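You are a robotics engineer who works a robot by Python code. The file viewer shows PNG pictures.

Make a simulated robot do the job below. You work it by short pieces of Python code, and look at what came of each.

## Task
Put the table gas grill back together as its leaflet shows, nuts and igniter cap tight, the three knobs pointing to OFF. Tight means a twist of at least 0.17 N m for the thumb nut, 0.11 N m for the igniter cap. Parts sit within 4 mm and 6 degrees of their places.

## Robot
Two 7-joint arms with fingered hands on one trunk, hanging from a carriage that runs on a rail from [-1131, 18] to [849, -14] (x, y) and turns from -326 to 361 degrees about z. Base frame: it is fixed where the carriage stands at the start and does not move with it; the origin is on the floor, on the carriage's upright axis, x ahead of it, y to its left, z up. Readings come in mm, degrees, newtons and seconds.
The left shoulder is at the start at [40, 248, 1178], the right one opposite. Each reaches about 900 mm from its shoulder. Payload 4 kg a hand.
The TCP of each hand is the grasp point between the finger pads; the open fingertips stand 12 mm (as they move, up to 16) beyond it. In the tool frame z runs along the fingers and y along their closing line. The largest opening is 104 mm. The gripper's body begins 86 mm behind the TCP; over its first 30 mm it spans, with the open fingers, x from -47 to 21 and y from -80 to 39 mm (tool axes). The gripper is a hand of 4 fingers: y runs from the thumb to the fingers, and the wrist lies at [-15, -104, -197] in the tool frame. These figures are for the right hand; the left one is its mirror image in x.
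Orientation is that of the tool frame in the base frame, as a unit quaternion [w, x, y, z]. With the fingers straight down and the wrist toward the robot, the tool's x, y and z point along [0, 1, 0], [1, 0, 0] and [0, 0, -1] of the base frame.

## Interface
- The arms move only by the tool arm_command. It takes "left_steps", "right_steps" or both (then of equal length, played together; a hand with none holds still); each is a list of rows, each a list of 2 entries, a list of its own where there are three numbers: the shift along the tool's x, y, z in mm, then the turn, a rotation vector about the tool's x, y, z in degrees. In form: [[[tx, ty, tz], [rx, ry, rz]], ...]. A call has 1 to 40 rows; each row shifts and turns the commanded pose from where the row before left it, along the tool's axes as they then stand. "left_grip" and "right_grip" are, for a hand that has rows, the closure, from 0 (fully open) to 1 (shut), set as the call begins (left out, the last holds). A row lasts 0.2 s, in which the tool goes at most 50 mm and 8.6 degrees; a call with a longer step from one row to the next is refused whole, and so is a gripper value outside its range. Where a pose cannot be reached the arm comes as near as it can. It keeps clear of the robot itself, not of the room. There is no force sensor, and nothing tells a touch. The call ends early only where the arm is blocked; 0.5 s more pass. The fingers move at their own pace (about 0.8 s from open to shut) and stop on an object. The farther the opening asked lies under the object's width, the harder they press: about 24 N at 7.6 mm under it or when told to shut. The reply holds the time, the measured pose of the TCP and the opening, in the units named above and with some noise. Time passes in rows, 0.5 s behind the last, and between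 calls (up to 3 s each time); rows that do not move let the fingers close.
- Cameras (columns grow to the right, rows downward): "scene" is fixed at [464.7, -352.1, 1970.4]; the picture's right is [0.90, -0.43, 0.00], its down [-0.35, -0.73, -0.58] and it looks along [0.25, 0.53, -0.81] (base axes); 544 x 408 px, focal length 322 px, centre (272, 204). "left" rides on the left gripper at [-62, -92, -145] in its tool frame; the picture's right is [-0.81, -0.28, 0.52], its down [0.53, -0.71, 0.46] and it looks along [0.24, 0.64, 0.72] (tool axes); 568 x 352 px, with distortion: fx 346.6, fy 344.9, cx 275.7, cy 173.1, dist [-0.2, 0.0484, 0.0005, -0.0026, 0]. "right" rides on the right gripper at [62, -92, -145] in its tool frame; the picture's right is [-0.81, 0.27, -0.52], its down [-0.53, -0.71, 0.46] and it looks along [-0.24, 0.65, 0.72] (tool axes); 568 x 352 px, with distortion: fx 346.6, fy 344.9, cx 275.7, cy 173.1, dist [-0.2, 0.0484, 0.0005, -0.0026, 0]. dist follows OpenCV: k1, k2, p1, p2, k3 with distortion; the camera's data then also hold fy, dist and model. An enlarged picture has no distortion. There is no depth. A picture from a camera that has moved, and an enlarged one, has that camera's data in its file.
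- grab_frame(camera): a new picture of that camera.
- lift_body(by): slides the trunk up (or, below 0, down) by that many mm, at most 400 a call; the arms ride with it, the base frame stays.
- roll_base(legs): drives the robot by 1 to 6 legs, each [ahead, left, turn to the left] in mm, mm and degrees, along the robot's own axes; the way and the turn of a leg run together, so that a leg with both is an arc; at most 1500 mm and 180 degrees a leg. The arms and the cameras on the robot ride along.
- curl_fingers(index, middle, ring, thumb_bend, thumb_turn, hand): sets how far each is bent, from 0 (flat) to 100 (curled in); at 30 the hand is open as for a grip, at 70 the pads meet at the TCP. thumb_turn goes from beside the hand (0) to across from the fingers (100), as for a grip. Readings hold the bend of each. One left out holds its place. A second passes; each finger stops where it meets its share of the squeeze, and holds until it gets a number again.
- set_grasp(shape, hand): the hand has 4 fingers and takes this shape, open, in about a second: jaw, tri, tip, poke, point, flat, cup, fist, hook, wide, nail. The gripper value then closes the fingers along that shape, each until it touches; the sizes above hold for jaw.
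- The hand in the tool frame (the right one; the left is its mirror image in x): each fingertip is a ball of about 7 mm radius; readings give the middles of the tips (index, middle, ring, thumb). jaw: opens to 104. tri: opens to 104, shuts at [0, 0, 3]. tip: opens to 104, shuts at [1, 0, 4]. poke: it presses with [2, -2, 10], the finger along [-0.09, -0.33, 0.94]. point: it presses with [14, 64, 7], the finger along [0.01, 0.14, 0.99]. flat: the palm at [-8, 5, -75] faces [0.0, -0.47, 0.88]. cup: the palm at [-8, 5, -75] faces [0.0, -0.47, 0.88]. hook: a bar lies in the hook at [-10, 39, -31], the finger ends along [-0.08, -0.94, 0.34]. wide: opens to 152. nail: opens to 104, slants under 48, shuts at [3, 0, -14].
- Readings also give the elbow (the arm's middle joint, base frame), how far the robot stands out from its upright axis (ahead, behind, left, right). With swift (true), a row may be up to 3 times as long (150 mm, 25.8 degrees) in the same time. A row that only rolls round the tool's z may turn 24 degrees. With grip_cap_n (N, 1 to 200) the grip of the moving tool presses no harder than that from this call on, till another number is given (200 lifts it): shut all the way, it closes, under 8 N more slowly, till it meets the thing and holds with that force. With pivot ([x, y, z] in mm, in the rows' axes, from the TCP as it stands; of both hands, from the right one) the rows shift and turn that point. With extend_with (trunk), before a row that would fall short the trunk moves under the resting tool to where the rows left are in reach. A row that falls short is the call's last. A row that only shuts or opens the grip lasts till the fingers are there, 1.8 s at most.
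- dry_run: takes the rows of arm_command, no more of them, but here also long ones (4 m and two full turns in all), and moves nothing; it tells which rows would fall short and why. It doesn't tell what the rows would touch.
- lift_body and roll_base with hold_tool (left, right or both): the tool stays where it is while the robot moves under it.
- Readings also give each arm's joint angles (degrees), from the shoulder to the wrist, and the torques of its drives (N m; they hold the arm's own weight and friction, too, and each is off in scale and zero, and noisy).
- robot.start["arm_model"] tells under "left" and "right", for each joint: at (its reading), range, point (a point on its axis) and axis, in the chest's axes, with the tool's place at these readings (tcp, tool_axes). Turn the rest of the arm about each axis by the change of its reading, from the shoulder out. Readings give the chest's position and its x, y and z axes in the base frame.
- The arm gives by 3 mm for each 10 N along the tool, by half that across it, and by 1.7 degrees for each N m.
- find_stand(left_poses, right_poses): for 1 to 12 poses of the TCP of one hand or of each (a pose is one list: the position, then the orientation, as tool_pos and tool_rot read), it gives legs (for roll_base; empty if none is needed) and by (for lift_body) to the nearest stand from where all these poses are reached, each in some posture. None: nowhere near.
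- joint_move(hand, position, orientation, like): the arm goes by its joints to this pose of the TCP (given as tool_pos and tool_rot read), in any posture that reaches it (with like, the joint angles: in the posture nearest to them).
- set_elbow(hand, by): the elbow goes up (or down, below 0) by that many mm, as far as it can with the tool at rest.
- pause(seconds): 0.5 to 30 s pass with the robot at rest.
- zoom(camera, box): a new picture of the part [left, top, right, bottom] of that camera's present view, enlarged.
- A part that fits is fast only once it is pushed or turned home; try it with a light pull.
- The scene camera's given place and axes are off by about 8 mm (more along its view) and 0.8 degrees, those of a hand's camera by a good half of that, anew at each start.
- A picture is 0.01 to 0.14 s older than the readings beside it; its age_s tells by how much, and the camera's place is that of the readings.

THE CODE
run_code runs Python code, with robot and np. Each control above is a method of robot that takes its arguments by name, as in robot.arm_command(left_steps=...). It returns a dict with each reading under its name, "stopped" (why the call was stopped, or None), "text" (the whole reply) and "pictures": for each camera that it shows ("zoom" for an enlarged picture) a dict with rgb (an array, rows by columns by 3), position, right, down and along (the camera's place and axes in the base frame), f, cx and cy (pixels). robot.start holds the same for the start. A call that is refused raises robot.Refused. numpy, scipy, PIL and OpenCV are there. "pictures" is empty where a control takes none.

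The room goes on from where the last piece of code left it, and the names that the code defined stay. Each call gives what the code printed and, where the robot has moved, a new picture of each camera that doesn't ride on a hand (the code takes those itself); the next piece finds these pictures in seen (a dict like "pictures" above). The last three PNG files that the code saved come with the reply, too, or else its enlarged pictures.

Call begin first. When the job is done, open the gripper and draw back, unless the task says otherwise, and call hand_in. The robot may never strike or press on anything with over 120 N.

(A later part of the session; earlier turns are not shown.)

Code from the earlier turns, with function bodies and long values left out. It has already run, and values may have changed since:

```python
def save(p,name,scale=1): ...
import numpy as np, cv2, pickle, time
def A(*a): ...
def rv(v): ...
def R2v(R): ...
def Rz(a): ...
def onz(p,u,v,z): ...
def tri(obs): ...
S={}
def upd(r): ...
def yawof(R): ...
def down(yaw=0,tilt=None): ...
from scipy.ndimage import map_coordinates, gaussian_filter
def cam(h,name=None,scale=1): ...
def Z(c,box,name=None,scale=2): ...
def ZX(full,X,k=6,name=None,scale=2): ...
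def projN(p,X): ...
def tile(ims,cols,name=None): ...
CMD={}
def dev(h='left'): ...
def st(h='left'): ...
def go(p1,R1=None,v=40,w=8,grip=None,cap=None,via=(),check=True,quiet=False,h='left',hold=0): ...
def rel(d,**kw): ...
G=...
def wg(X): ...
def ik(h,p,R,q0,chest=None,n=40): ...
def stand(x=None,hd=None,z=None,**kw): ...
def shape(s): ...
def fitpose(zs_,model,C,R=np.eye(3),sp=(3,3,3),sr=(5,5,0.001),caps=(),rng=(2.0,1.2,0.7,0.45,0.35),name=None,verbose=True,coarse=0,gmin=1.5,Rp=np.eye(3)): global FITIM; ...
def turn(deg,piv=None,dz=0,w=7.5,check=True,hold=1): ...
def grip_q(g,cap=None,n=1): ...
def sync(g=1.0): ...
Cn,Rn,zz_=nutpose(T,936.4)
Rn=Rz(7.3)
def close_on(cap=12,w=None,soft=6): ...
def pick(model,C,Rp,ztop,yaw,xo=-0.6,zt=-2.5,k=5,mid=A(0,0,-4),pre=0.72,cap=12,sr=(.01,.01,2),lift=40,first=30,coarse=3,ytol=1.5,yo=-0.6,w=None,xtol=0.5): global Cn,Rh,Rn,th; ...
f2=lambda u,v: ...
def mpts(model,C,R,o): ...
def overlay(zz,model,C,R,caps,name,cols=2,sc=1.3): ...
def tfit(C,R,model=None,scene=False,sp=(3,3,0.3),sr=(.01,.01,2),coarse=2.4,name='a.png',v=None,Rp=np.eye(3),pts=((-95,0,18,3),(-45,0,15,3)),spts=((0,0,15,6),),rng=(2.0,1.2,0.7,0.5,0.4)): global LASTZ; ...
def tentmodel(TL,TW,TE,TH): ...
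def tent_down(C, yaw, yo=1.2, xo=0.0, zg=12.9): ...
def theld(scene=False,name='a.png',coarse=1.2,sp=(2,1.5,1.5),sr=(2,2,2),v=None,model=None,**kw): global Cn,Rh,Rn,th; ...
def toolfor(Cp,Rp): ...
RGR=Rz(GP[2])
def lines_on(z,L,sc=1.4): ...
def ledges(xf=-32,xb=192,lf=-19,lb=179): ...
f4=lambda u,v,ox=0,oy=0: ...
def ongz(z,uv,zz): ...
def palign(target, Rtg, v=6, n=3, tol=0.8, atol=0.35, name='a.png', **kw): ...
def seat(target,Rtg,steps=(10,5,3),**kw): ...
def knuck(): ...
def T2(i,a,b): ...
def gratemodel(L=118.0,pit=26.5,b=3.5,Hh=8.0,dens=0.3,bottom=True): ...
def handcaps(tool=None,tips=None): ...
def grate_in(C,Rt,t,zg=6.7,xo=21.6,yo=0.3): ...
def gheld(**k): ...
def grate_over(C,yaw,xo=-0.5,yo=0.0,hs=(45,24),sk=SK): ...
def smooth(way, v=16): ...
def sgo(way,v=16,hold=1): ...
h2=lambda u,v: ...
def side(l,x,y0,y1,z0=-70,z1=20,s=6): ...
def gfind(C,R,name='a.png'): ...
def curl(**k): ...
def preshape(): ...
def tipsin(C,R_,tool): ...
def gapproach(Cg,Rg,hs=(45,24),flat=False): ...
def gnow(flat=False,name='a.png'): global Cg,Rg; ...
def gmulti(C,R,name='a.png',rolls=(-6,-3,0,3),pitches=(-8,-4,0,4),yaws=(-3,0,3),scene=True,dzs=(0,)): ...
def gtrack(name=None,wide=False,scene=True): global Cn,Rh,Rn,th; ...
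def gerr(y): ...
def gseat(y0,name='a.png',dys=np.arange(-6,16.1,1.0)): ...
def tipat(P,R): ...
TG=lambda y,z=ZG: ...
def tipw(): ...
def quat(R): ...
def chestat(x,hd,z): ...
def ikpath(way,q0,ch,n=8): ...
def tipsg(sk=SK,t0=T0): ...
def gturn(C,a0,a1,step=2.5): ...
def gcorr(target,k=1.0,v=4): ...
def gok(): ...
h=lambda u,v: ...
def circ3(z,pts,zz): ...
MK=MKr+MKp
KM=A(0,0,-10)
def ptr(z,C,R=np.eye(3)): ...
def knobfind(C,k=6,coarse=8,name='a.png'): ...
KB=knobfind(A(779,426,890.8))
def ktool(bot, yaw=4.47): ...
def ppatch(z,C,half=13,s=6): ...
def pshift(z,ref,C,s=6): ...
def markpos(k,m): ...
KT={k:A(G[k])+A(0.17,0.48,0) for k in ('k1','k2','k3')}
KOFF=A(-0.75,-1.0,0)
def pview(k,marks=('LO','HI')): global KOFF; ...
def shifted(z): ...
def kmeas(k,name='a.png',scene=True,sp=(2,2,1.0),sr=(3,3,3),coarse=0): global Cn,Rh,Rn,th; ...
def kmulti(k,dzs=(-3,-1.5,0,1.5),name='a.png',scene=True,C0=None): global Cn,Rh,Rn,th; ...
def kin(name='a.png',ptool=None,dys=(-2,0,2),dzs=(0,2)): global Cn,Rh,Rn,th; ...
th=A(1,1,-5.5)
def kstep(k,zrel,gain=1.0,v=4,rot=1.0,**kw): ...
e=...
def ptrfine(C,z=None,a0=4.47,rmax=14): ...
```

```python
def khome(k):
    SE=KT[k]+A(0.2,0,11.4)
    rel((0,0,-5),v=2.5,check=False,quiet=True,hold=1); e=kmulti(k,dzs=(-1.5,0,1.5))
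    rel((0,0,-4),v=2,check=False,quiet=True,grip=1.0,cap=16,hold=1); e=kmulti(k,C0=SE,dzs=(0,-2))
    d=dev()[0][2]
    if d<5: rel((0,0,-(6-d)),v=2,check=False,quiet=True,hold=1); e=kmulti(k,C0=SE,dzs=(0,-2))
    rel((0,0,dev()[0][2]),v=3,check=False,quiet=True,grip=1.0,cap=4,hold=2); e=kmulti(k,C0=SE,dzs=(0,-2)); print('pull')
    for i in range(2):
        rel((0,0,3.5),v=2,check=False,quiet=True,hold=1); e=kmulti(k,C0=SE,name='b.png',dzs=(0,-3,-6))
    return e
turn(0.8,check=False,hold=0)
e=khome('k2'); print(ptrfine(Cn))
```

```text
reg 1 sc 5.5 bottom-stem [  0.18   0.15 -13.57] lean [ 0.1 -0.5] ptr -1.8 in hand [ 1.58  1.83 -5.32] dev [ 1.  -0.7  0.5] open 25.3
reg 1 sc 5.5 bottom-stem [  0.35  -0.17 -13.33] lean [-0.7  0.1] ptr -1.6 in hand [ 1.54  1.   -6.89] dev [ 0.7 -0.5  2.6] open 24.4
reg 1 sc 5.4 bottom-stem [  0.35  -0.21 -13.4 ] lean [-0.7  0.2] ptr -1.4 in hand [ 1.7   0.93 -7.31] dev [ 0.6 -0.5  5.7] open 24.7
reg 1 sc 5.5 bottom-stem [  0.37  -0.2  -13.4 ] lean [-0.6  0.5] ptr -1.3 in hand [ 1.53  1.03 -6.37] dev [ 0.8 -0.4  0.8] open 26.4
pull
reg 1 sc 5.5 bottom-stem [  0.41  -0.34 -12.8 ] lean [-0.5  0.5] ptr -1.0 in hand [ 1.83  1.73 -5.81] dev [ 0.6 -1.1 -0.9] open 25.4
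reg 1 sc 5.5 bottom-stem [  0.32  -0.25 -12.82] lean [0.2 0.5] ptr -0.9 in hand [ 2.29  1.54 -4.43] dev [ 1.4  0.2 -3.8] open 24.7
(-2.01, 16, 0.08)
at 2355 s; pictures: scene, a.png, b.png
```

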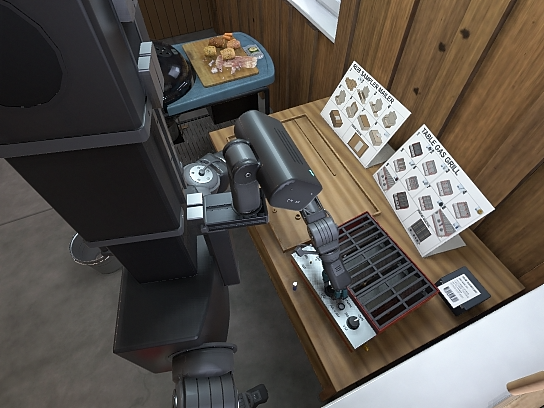

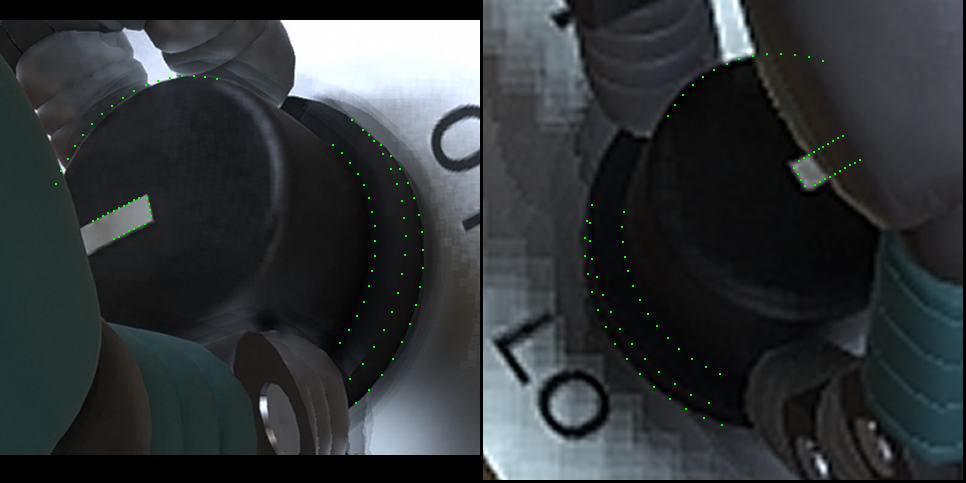

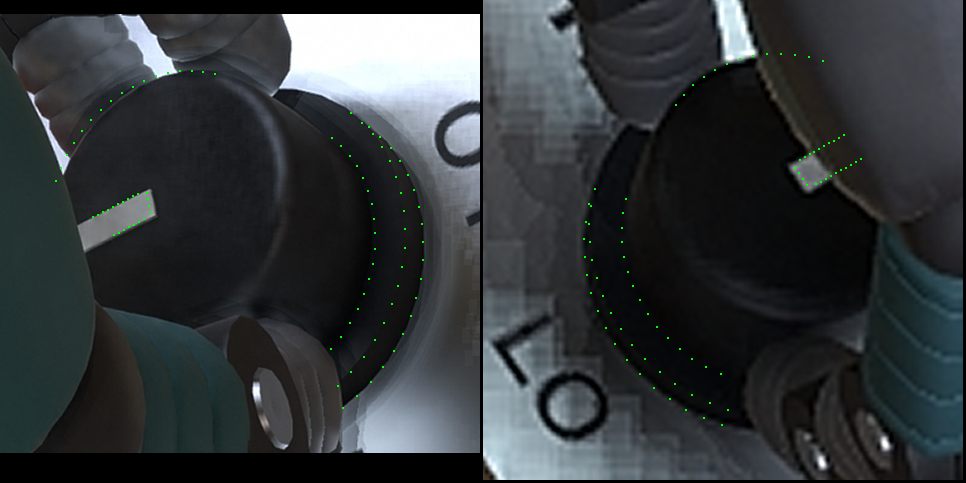

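```python
grip_q(0.60,cap=200,n=3); sync(); rel((0,0,65),v=20,check=False,quiet=True)
print('k2 scene',ptrfine(KT['k2']+A(0.3,-0.2,11.3),ZX(cam('scene'),KT['k2'],6)) if False else '')
go((880,330,1020),down(-55),via=[(A(880,30,1040),down(-80)),(A(890,200,1035),down(-70))],v=35,quiet=True); st()
upd(robot.set_elbow(hand='left',by=-50)); sync()
print('k2 scene',ptrfine(KT['k2']+A(0.3,-0.2,11.3),ZX(cam('scene'),KT['k2'],6)))
go((779,426,960),down(-58),v=30,w=7,quiet=True); st()
pick(MK,KB[0],KB[1],890.8,-58,xo=0,yo=0,zt=-5.5,k=4,mid=KM,pre=None,cap=6,w=33,lift=0,first=40,xtol=0.8); kin(); st(); print(S['left_fingertips'],S['time'])
```

```text
k2 scene 
pos [ 879.4  328.9 1018.5] yaw -55.0 tilt 0.2 dev [-0.6 -1.1 -1.5] [-0.1  0.1  0. ] open 41.7 q [72, 110, -90, 120, 112, -42, -43] elb [518, 545, 1324]
k2 scene (-2.34, 24, 0.2)
pos [777.9 428.4 959.7] yaw -57.6 tilt 0.2 dev [-1.1  2.4 -0.3] [-0.1 -0.1  0.4] open 41.7 q [99, 132, -118, 117, 110, -56, -68] elb [396, 524, 1257]
pos [778.4 427.8 933.1] yaw -57.6 tilt 0.1 dev [-0.9  1.4  2.3] [ 0.  -0.1  0.4] open 41.7 q [100, 130, -122, 115, 110, -52, -71] elb [402, 526, 1252]
fit [778.89 425.62 890.6 ] axis tilt xy [-0.  0.] yaw 139.64 dx [-0.41 -0.79 -0.2   0.   -0.    0.55] sd [0.13 0.08 0.28 0.01 0.01 0.63] inl 117/151
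 in tool [-0.47  2.16 42.39] error (base) [ 0.77 -2.07 -2.39]
fit [778.71 426.08 890.73] axis tilt xy [-0. -0.] yaw 140.19 dx [-0.18  0.46 -0.07  0.   -0.    0.55] sd [0.17 0.13 0.26 0.01 0.01 0.7 ] inl 99/123
 in tool [-0.71  0.83 -7.11] error (base) [-0.17 -1.08  1.61]
fit [778.98 425.35 890.71] axis tilt xy [-0. -0.] yaw 140.51 dx [ 0.27 -0.73 -0.09  0.   -0.    0.32] sd [0.17 0.13 0.28 0.01 0.01 0.72] inl 73/118
 in tool [ 0.74  0.13 -4.59] error (base) [ 0.7   0.28 -0.91]
fit [779.68 425.18 890.75] axis tilt xy [-0. -0.] yaw 140.22 dx [ 0.7  -0.17 -0.05  0.   -0.   -0.28] sd [0.17 0.13 0.28 0.01 0.01 0.72] inl 86/118
 in tool [-0.33 -0.27 -4.94] error (base) [-0.42  0.06 -0.56]
closing [24.3, 22.8, 22.8] tips [-8.7, 18.6, 4.4] [-0.2, -20.8, 3.3]
 in hand: origin [-0.67  0.8  -5.09] axis lean (tool x,y) deg [1.36 1.1 ] open 22.8
sc 3.36 in hand [ 0.08  2.18 -3.14] lean [-0.  -0.3] ptr 138.2 open 22.8 t 2372.7
pos [779.3 426.2 884.5] yaw -58.2 tilt 0.1 dev [ 0.1  1.2 -1.2] [ 0.  -0.1 -0.2] open 22.8 q [104, 127, -132, 110, 110, -47, -75] elb [420, 528, 1240]
[[-8.7, 18.6, 4.4], [9.1, 18.5, 4.3], [25.1, -4.3, -64.8], [-0.2, -20.8, 3.3]] 2372.7
at 2373 s; pictures: scene, b.png, a.png
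```

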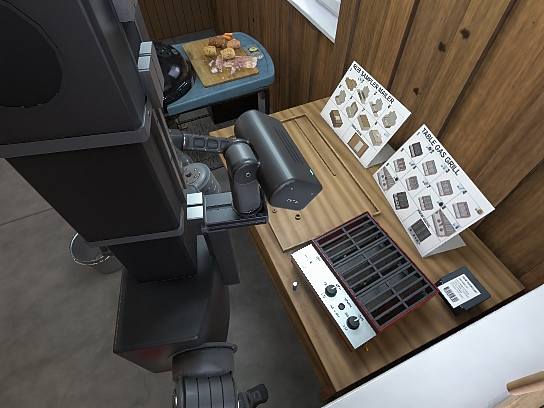

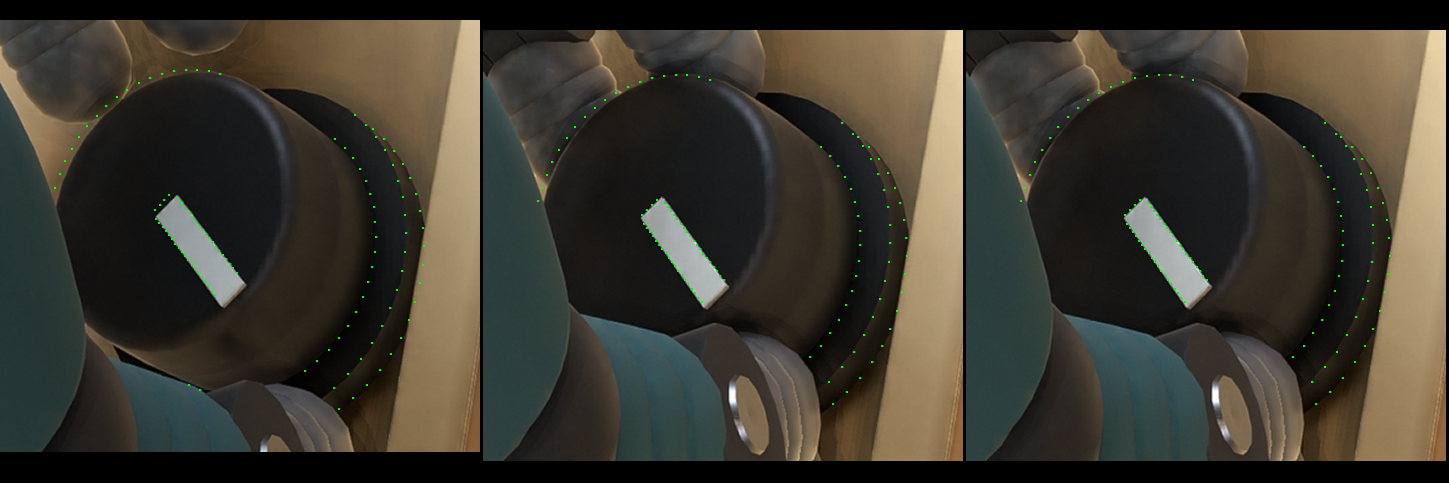

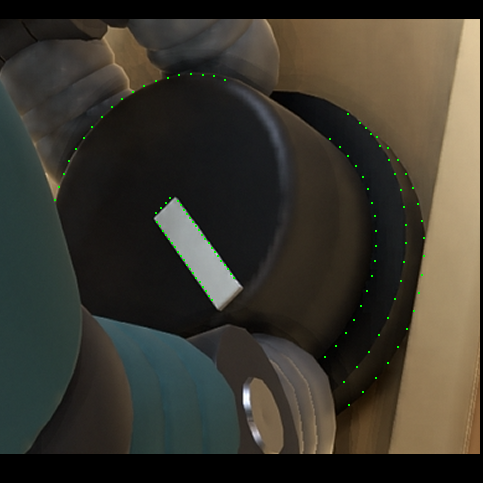

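```python
z0=CMD['left'][0][2]; R=CMD['left'][1]
rel((0,0,30),v=10,check=False,quiet=True)
go((865,500,z0+8),R,via=[(A(800,440,z0+32),R),(A(865,500,z0+28),R)],v=25,quiet=True)
go((865,500,z0-0.5),R,v=3,check=False,quiet=True,hold=1); st()
grip_q(0.60,cap=200,n=3); sync(); rel((0,0,70),v=20,check=False,quiet=True)
stand(x=372); sync(); go((865,500,955),down(38),v=30,w=7,quiet=True,hold=1); st()
KB=knobfind(A(865,500,890.8),k=4)
```

```text
pos [864.1 501.7 885.2] yaw -58.1 tilt 0.3 dev [-0.9  1.7  0. ] [ 0.2 -0.2 -0.1] open 23.7 q [115, 113, -138, 86, 123, -54, -85] elb [510, 540, 1238]
base [382.2, -7.5, -16.0] [375.3, -4.9, 1301.8]
pos [839. 501. 953.] yaw -58.1 tilt 0.1 dev [-0.7 -0.4 -1. ] [-0.1  0.   0. ] open 41.2 q [108, 116, -122, 93, 118, -61, -77] elb [462, 545, 1249]
pos [863.6 500.9 955.4] yaw 38.0 tilt 0.2 dev [-1.4  0.9  0.4] [ 0.2 -0.1  0. ] open 41.2 q [105, 118, -125, 119, 36, -60, 74] elb [446, 542, 1252]
knob [863.18 501.48 890.8 ] pointer 143.0
at 2385 s; pictures: scene, a.png
```

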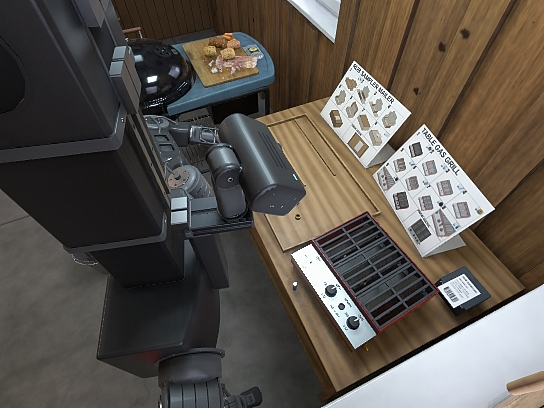

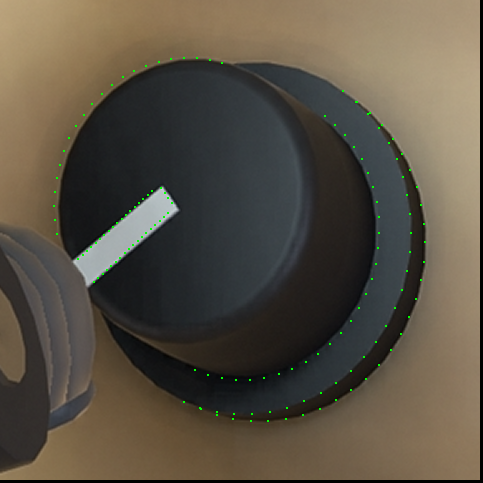

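```python
for yw in (-75,-85,-95):
    for zz in (968,1010,1040):
        r=ik('left',A(782,31,zz),down(yw),np.array([90,80,-105,135,70,-42,10.]),n=80); print(yw,zz,np.round(r[0]),round(r[1],1),round(r[2],1))
pick(MK,KB[0],KB[1],890.8,58,xo=0,yo=0.3,zt=-6.3,k=4,mid=KM,pre=None,cap=6,w=33,lift=0,first=40,xtol=0.8); t0=th.copy(); kin(dzs=(0,)); st(); print(S['left_fingertips'],S['time'])
```

```text
-75 968 [ 53.  70. -77. 133.  62. -45.   6.] 0.0 11.5
-75 1010 [ 60.  71. -77. 135.  68. -49.   7.] 0.0 8.5
-75 1040 [ 65.  72. -77. 137.  73. -51.   7.] 0.0 7.0
-85 968 [ 55.  69. -77. 129.  74. -46. -11.] 0.0 14.6
-85 1010 [ 61.  70. -77. 132.  79. -49. -10.] 0.0 11.7
-85 1040 [ 65.  71. -77. 134.  83. -51.  -9.] 0.0 10.3
-95 968 [ 56.  67. -77. 126.  84. -48. -27.] 0.0 17.9
-95 1010 [ 62.  69. -77. 129.  89. -51. -25.] 0.0 15.2
-95 1040 [ 66.  70. -77. 130.  92. -54. -24.] 0.0 13.8
pos [864.1 502.4 930.5] yaw 57.7 tilt 0.1 dev [ 0.9  0.9 -0.3] [-0.  -0.1 -0.3] open 41.2 q [101, 109, -127, 116, 34, -70, 100] elb [496, 543, 1265]
fit [863.66 501.6  890.69] axis tilt xy [-0. -0.] yaw 142.55 dx [ 0.48  0.12 -0.11  0.   -0.   -0.48] sd [0.08 0.14 0.29 0.01 0.01 0.7 ] inl 94/148
 in tool [ 0.54 -0.48 39.95] error (base) [-0.87 -0.37  0.05]
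fit [863.02 501.59 890.76] axis tilt xy [-0. -0.] yaw 142.75 dx [-0.64 -0.01 -0.04  0.   -0.    0.2 ] sd [0.1  0.19 0.29 0.01 0.01 1.12] inl 64/119
 in tool [-1.88  1.07 -4.85] error (base) [ 2.   -0.33 -1.44]
fit [863.93 501.01 890.77] axis tilt xy [-0. -0.] yaw 143.00 dx [ 0.91 -0.58 -0.03  0.   -0.    0.25] sd [0.11 0.19 0.28 0.01 0.01 1.42] inl 71/98
 in tool [ 0.16 -0.7  -6.89] error (base) [-0.66 -0.77  0.59]
closing [25.7, 25.7] tips [-8.2, 19.4, 3.3] [-0.1, -19.8, 3.6]
 in hand: origin [ 0.03 -1.29 -6.43] axis lean (tool x,y) deg [0.   1.45] open 25.7
sc 3.08 in hand [ 1.61  2.54 -5.13] lean [-0.3 -0.9] ptr 140.3 open 25.7 t 2392.3
pos [864.8 502.  884.8] yaw 58.3 tilt 0.2 dev [-0.2  0.9  1.6] [ 0.1 -0.1  0.3] open 25.7 q [90, 101, -127, 112, 32, -63, 112] elb [534, 541, 1282]
[[-8.2, 19.4, 3.3], [9.1, 21.4, 4.0], [26.0, -4.6, -65.5], [-0.1, -19.8, 3.6]] 2392.3
at 2392 s; pictures: scene, b.png, a.png
```

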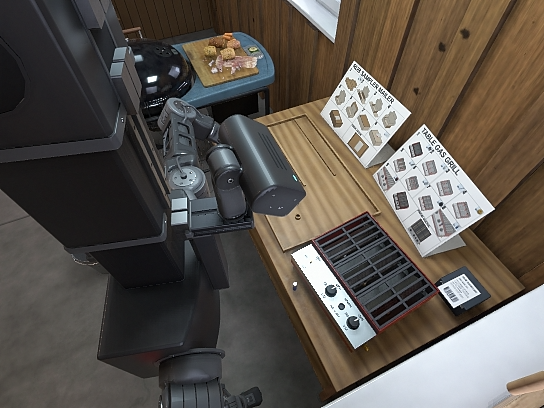

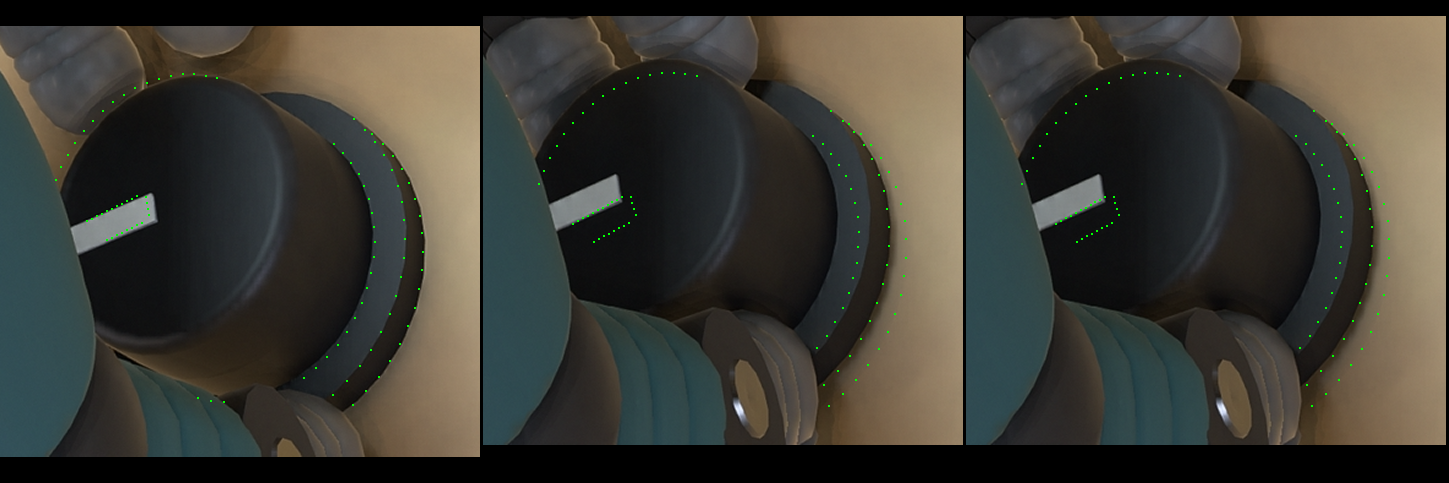

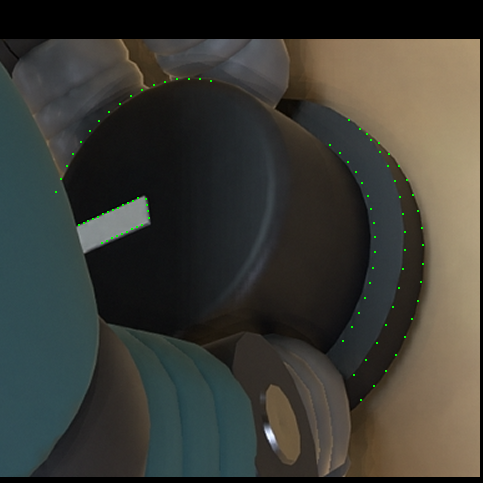

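```python
th=A(1,1.5,-6.3); Rh=CMD['left'][1].T@Rz(141)
rel((0,0,40),v=12,check=False,quiet=True)
go((870,330,970),down(-55),via=[(A(868,470,950),down(20))],v=35,w=8,quiet=True); st(); kin(dys=(-1,1),dzs=(0,2))
if th[2]<-1.5:
    th=A(1,1.5,-6); p,R=ktool(KT['k1']+A(0,0,14))
    go(p,R,via=[(A(860,210,1030),down(-72)),(A(820,70,1035),R),(p+A(0,0,30),R,20)],v=40,hold=1); e=kmulti('k1',dzs=(-2,0,2,4))
```

```text
pos [868.1 329.4 969.9] yaw -55.1 tilt 0.2 dev [-1.9 -0.6 -0.1] [-0.2 -0.1 -0.1] open 25.4 q [72, 104, -97, 115, 112, -36, -46] elb [522, 545, 1316]
sc 3.30 in hand [ 1.95  3.   -4.13] lean [-0.6 -1.1] ptr 26.3 open 25.4 t 2397.0
pos [781.8  31.9 994.1] yaw -76.9 tilt 1.5 dev [ 0.9 -0.9  0.1] [-0.2 -0.1 -0. ] open 25.4 q [76, 72, -97, 135, 68, -41, 6] elb [687, 473, 1268]
reg 2 sc 6.6 bottom-stem [ 1.54  0.47 15.1 ] lean [0.6 0.4] ptr 0.4 in hand [ 1.68  1.68 -6.5 ] dev [ 0.9 -0.9  0.1] open 25.4
at 2400 s; pictures: scene, a.png
```

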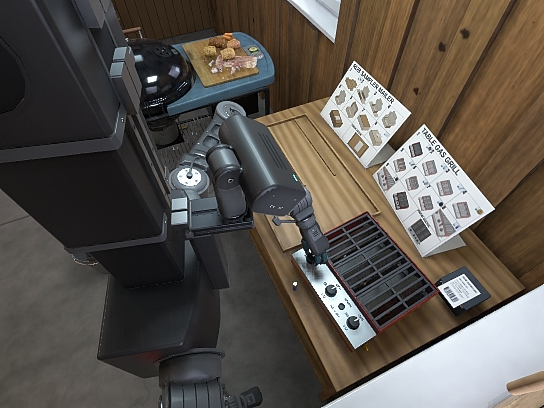

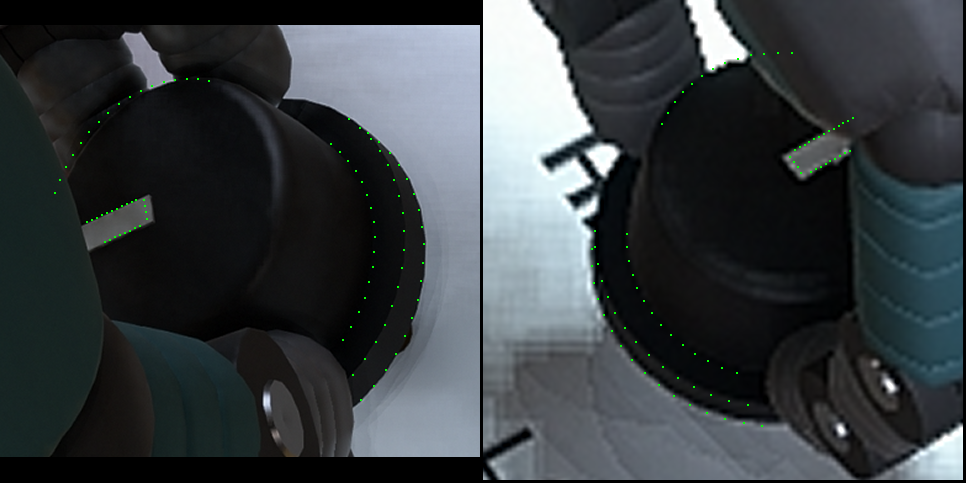

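```python
print(ptrfine(Cn))
e=kstep('k1',2.0,v=6)
for i in range(3):
    if np.abs(e[:2]).max()<0.6: break
    e=kstep('k1',1.5,gain=0.7,rot=0.6)
print(ptrfine(Cn))
if np.abs(e[:2]).max()<0.9:
    e=kstep('k1',-4,gain=0.5,rot=0.5,v=2.5)
    if e[2]<-2.5: e=kstep('k1',-8.5,gain=0.6,rot=0.5,v=2.5)
print(ptrfine(Cn))
```

```text
(1.2, 14, 0.0)
reg 2 sc 6.4 bottom-stem [-0.34 -0.04  1.88] lean [ 0.5 -0.4] ptr 0.0 in hand [ 1.78  1.92 -6.09] dev [ 1.2 -1.   1.3] open 25.4
(0.81, 15, -0.01)
reg 1 sc 6.3 bottom-stem [-0.22  0.14 -4.46] lean [ 0.3 -0.7] ptr -0.9 in hand [ 1.75  1.79 -6.3 ] dev [0.  0.5 0. ] open 25.4
reg 1 sc 6.2 bottom-stem [ 0.11 -0.51 -8.86] lean [-2.  -0.1] ptr -0.3 in hand [ 1.24  1.8  -6.1 ] dev [ 0.7  0.2 -0.2] open 25.4
(0.3, 16, -0.17)
at 2403 s; pictures: scene, a.png
```

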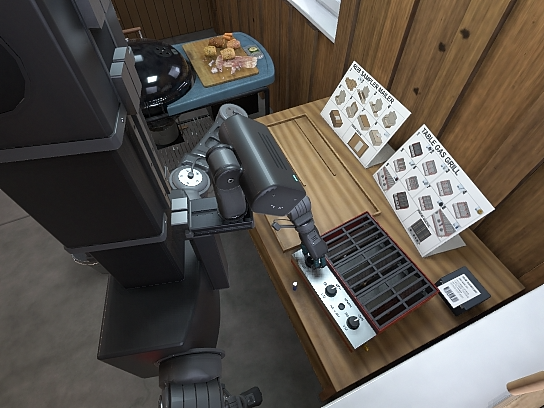

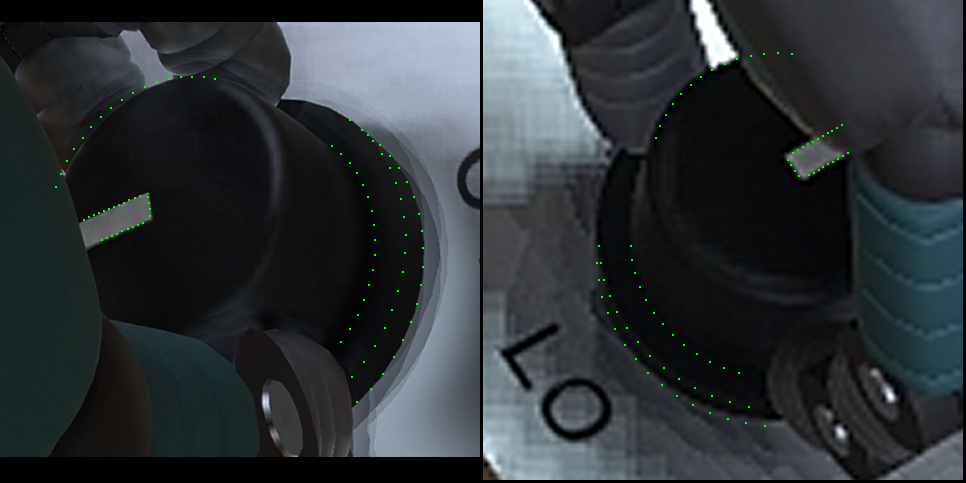

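```python
e=khome('k1'); print(ptrfine(Cn))
```

```text
reg 1 sc 6.0 bottom-stem [ -0.01  -0.27 -13.06] lean [-1.4 -0. ] ptr 0.4 in hand [ 1.35  1.98 -5.86] dev [ 0.8 -0.3  1.1] open 25.4
reg 1 sc 5.9 bottom-stem [  0.14  -0.22 -13.47] lean [-0.3  0. ] ptr 0.6 in hand [ 1.46  1.44 -7.23] dev [ 0.7 -0.8  2.5] open 25.6
reg 1 sc 5.6 bottom-stem [ -0.11  -0.13 -13.45] lean [ 1.3 -0.1] ptr 0.3 in hand [ 1.74  0.99 -8.08] dev [ 0.9 -1.1  5.5] open 25.6
reg 1 sc 5.9 bottom-stem [  0.34  -0.16 -13.06] lean [0.1 0.5] ptr -0.1 in hand [ 1.74  1.2  -6.6 ] dev [ 0.  -0.7  1.5] open 24.9
pull
reg 1 sc 5.8 bottom-stem [  0.16  -0.14 -12.89] lean [0.9 0.4] ptr 0.5 in hand [ 2.2   1.64 -5.95] dev [-0.5 -0.6 -0.3] open 26.6
reg 1 sc 6.2 bottom-stem [  0.39  -0.32 -12.94] lean [-0.9  0.9] ptr 1.1 in hand [ 2.07  1.98 -1.91] dev [-0.1  0.3  0.1] open 26.6
(1.95, 19, -0.08)
at 2408 s; pictures: scene, a.png, b.png
```

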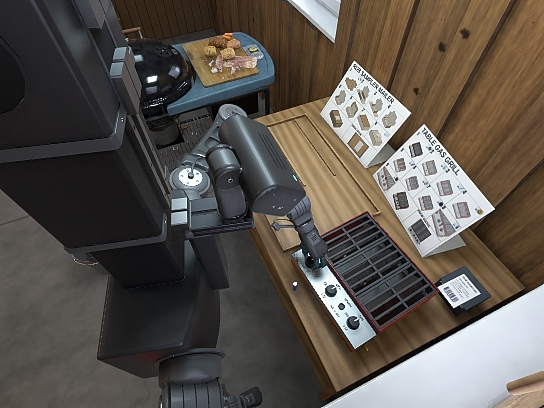

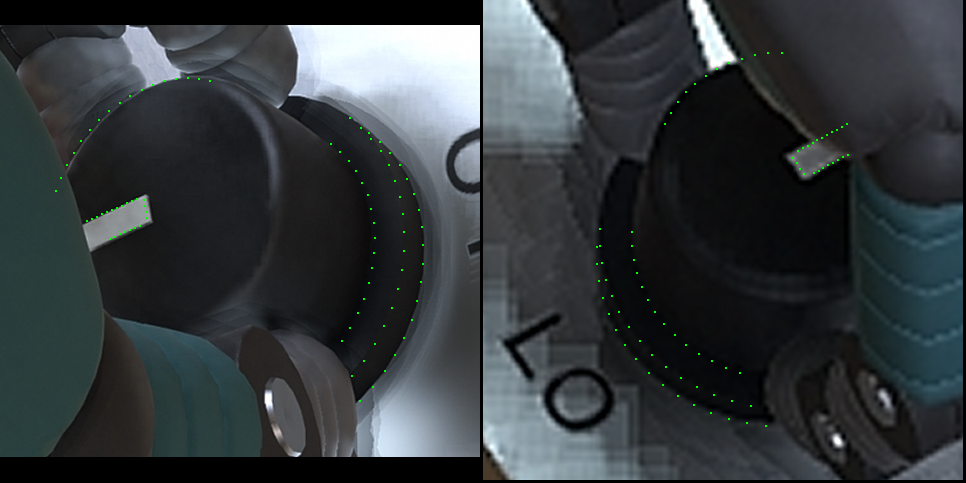

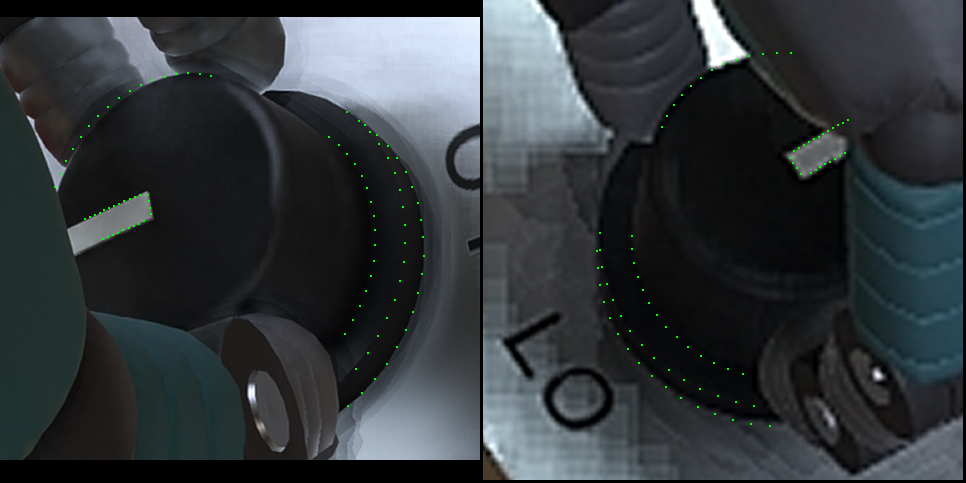

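```python
SE=KT['k1']+A(0.2,0,11.4)
grip_q(0.64,cap=200,n=3); sync(0.6); rel((0,0,-4.5),v=3,check=False,quiet=True,hold=1)
close_on(4,w=33,soft=4); e=kmulti('k1',C0=SE,dzs=(0,))
for i in range(3):
    rel((0,0,2.2),v=2,check=False,quiet=True,hold=1); e=kmulti('k1',C0=SE,name='b.png',dzs=(0,-3,-6)); print(S['left_fingertips'])
```

```text
closing [27.5, 28.0, 28.0] tips [-7.6, 19.1, 4.1] [0.3, -21.8, 2.6]
reg 1 sc 5.7 bottom-stem [  0.44  -0.2  -13.17] lean [-0.5  0.5] ptr 0.3 in hand [ 2.69  1.17 -6.82] dev [ 0.  -0.  -0.9] open 28.0
reg 1 sc 5.5 bottom-stem [  0.31  -0.17 -13.2 ] lean [0.9 0.4] ptr 0.0 in hand [ 3.29  1.29 -6.13] dev [-1.  -1.1 -2.2] open 28.0
[[-7.6, 19.1, 4.1], [9.5, 21.0, 3.2], [25.3, -6.0, -61.1], [0.3, -21.8, 2.6]]
reg 1 sc 5.9 bottom-stem [  0.42  -0.19 -13.09] lean [-1.1  0.6] ptr 0.7 in hand [ 2.21  1.2  -4.18] dev [-0.1 -0.5 -3.4] open 26.4
[[-9.0, 18.2, 4.8], [9.5, 21.0, 3.2], [24.3, -4.8, -62.2], [0.2, -20.8, 3.0]]
reg 1 sc 5.9 bottom-stem [  0.4   -0.34 -13.11] lean [-1.4  0.9] ptr 1.2 in hand [ 2.03  0.45 -2.9 ] dev [ 0.2 -1.  -4.4] open 26.1
[[-9.0, 18.2, 4.8], [8.4, 20.0, 3.5], [24.3, -4.8, -62.2], [0.2, -20.8, 3.0]]
at 2415 s; pictures: scene, a.png, b.png
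```

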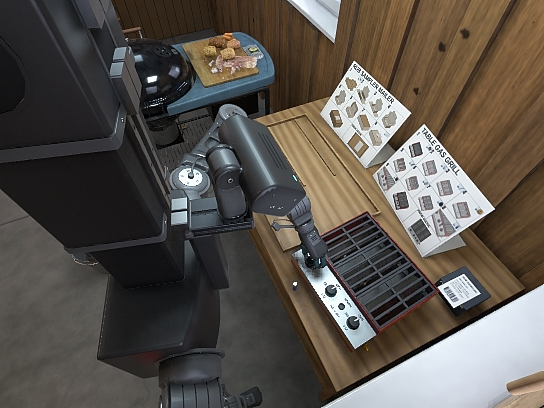

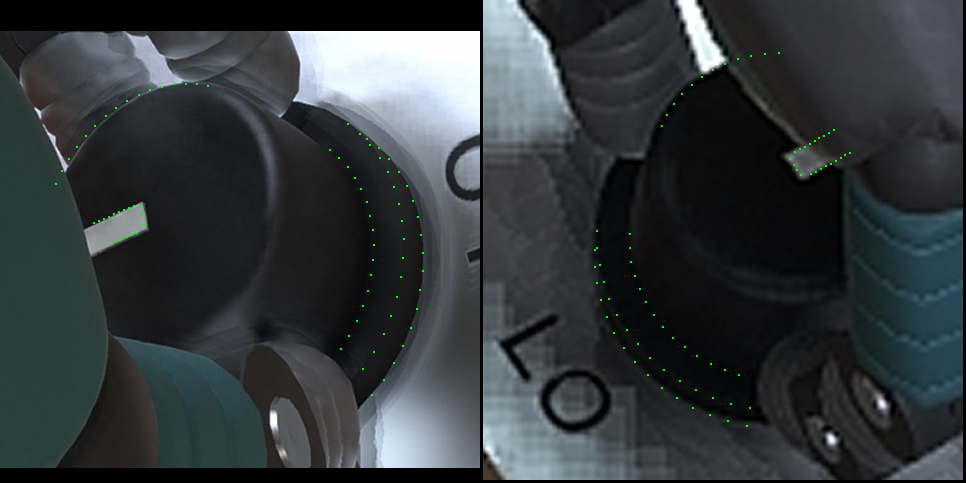

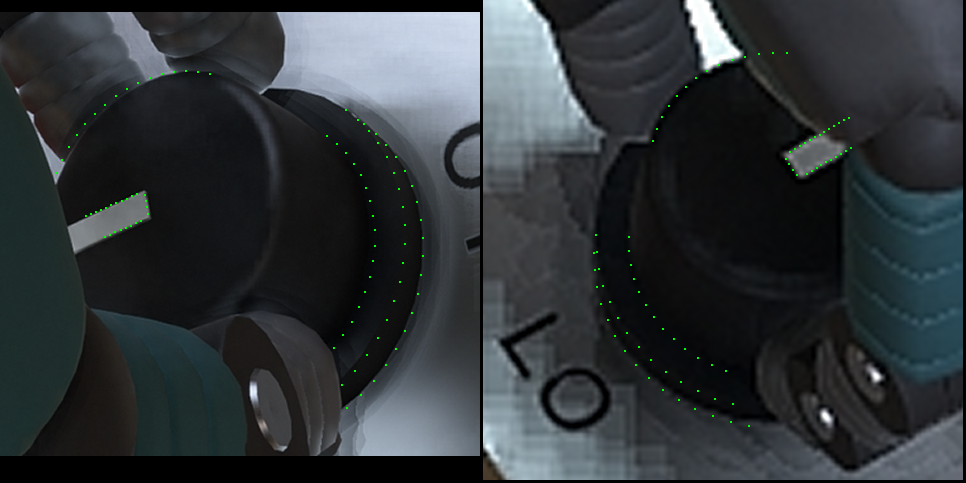

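```python
grip_q(0.60,cap=200,n=3); sync(); rel((0,0,65),v=20,check=False,quiet=True)
shape('tip'); grip_q(0.70,n=4); print(S['left_fingertips'],S['left_opening'])
go((790,-45,1040),down(-95),v=25,hold=1); f=cam('left'); save(f,'b.png')
s=cam('scene'); zs=ZX(s,A(735,0,900),6,'c.png'); zh=ZX(f,A(720,0,890),3,'a.png')
for k in ('k1','k2','k3'): 
    try: print(k,ptrfine(KT[k]+A(0.3,-0.2,11.3),ZX(s,KT[k],6)))
    except Exception as ex: print(k,'hidden')
```

```text
[[-0.8, 22.3, 3.1], [8.8, -3.7, -46.9], [25.5, -6.4, -56.1], [-0.1, -23.9, 2.9]] 31.8
pos [ 791.3  -45.  1041.5] yaw -94.9 tilt 0.1 dev [1.3 0.  1.5] [ 0.1 -0.   0.1] open 32.2 q [80, 55, -89, 123, 89, -50, -14] elb [750, 404, 1265]
k1 (1.94, 24, 0.28)
k2 (-2.33, 24, 0.17)
k3 (-1.17, 24, 0.1)
at 2422 s; pictures: scene, b.png, c.png, a.png
```

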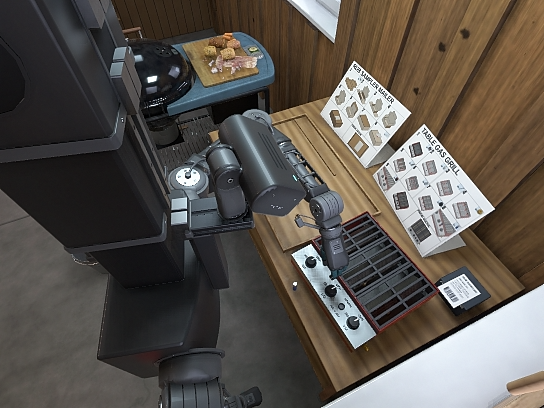

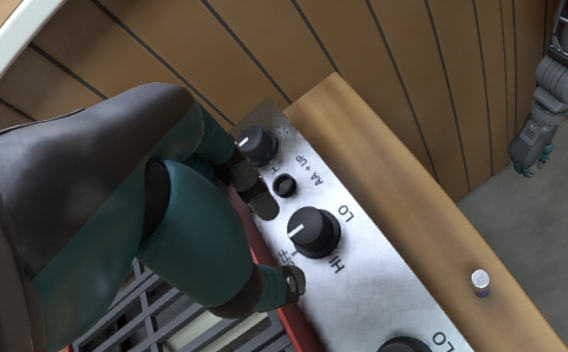

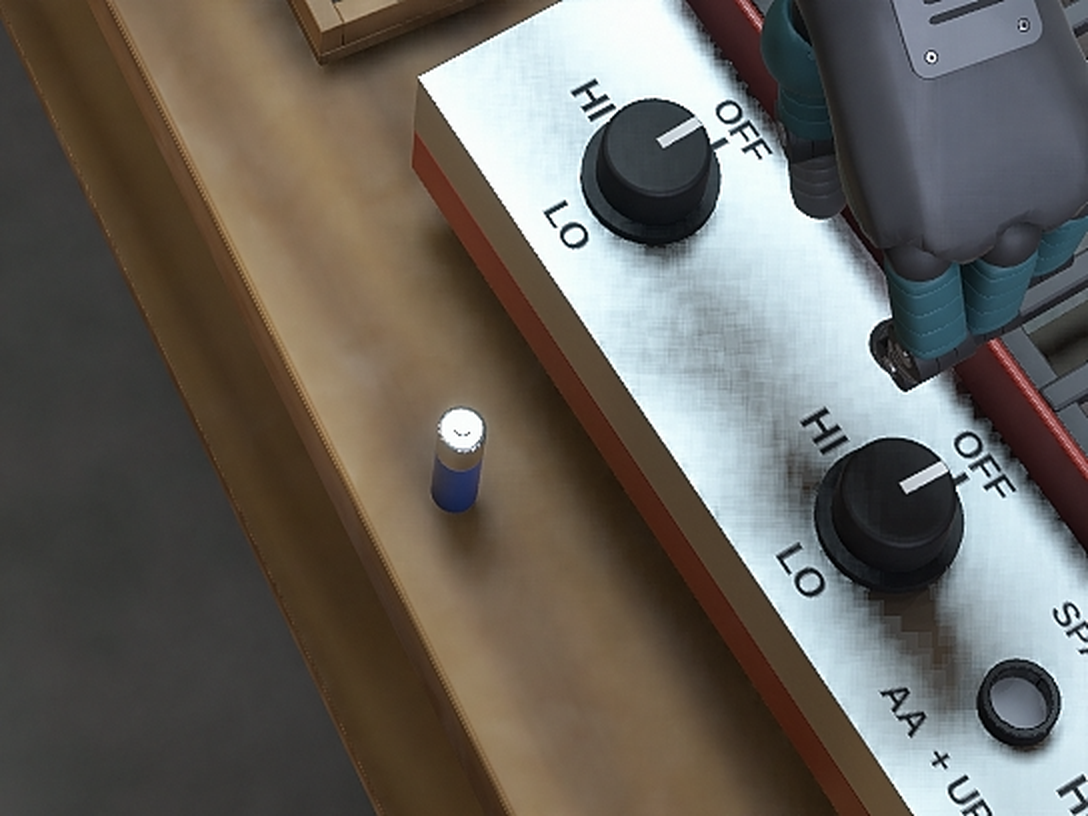

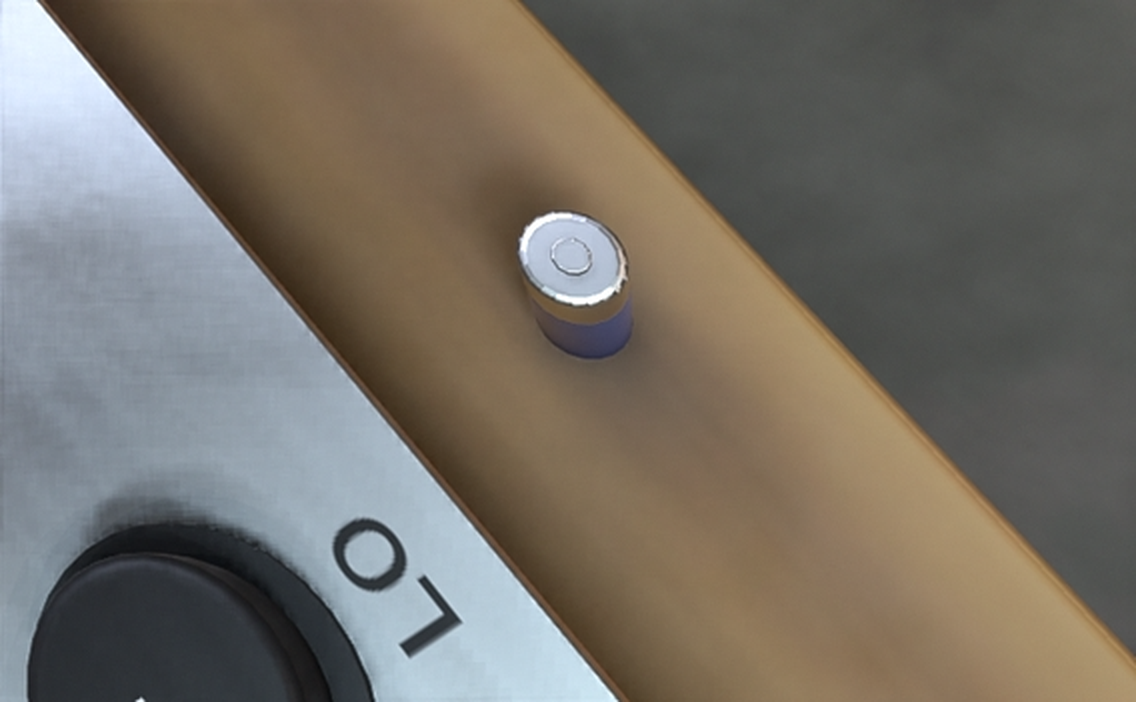

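```python
B,_e=tri([(zh,*h(571,256)),(zs,*h(462,427))]); print(B,_e)
print('panel edge',[wg(onz(zs,*h(u,v),949)).round(1) for u,v in [(419,76),(600,350),(850,725)]],[onz(zs,*h(u,v),949).round(1) for u,v in [(419,76),(600,350)]],wg(B))
print('table edge',[onz(zs,*h(u,v),860.5).round(1) for u,v in [(200,200),(400,580)]])
MBT=[('cyl',-48,-2,7.05),('circ',-0.4,6.9,'all'),('circ',0.9,2.7,'all'),('circ',-49.3,6.95,'near')]
C1,R1=fitpose([zh,zs],MBT,B-A(0,0,1),sp=(2,2,2),sr=(.01,.01,.01),verbose=True,name='a.png')
print(circ3(zh,[(560,211),(530,222),(518,250),(530,285),(560,303),(590,307),(617,295),(629,268),(618,237),(592,217)],910))
for yw in (-90,-100,-110,-120):
    for zz in (905,1030):
        r=ik('left',A(B[0],B[1],zz),down(yw),np.array([80,55,-89,123,89,-50,-14.]),n=80); print(yw,zz,np.round(r[0]),round(r[1],1),round(r[2],1))
```

```text
[708.11   2.11 910.36] [0.02, 0.02]
panel edge [array([-127.5,  177.9,  949. ]), array([-128.2,   80.6,  949. ]), array([-128.5,  -39.7,  949. ])] [array([737.5,  89.8, 949. ]), array([744.5,  -7.2, 949. ])] [-163.71   92.78  910.36]
table edge [array([680.2, 119. , 860.5]), array([681.5, -15.2, 860.5])]
fit [708.18   1.9  909.64] axis tilt xy [ 0. -0.] yaw -0.00 dx [ 0.07 -0.2   0.28  0.    0.   -0.  ] sd [0.08 0.09 0.48 0.01 0.01 0.01] inl 191/292
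(array([708.16,   2.39]), np.float64(6.88), np.float64(0.18))
-90 905 [ 42.  62. -78. 132.  55. -45.  -5.] 0.0 12.2
-90 1030 [ 62.  67. -78. 142.  72. -53.   1.] 0.0 1.6
-100 905 [ 44.  61. -78. 129.  67. -46. -21.] 0.0 15.1
-100 1030 [ 63.  65. -77. 139.  82. -54. -14.] 0.0 4.8
-110 905 [ 46.  59. -79. 126.  77. -49. -36.] 0.0 18.1
-110 1030 [ 64.  63. -78. 136.  90. -57. -28.] 0.0 8.2
-120 905 [ 48.  57. -80. 123.  85. -54. -48.] 0.0 21.2
-120 1030 [ 66.  61. -79. 132.  97. -60. -40.] 0.0 11.6
at 2422 s; pictures: a.png
```

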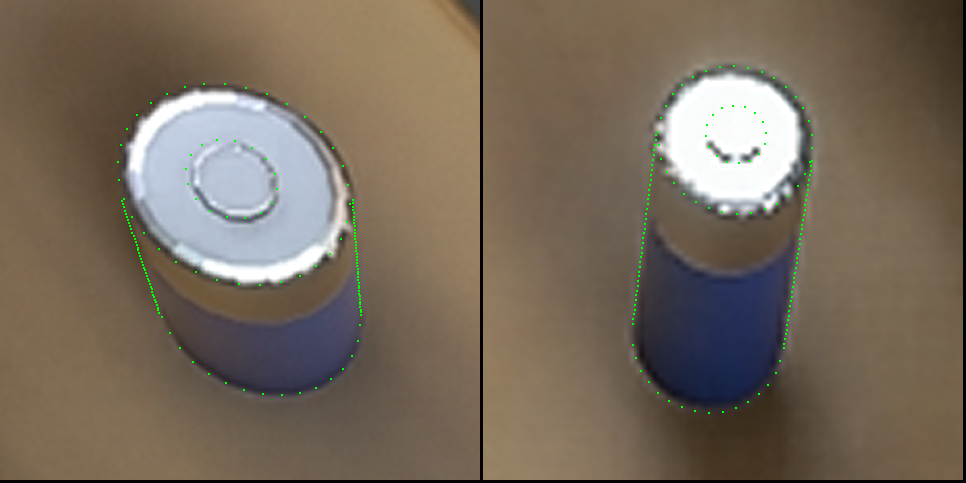

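```python
z8=Z('scene',[400,150,491,218]); z9=Z('scene',[395,185,486,253])
go((850,-120,1030),down(-100),v=25,hold=1); f=cam('left'); zt_=ZX(f,A(G['ign']),6,'a.png')
tile([cv2.resize(z8['rgb'],None,fx=1.7,fy=1.7,interpolation=cv2.INTER_CUBIC),cv2.resize(z9['rgb'],None,fx=1.7,fy=1.7,interpolation=cv2.INTER_CUBIC)],2,'b.png')
```

```text
pos [ 850.2 -120.1 1028.9] yaw -100.1 tilt 0.1 dev [ 0.2 -0.1 -1.1] [ 0.1 -0.  -0.1] open 32.2 q [79, 39, -88, 102, 96, -53, -26] elb [791, 321, 1247]
at 2424 s; pictures: scene, a.png, b.png
```

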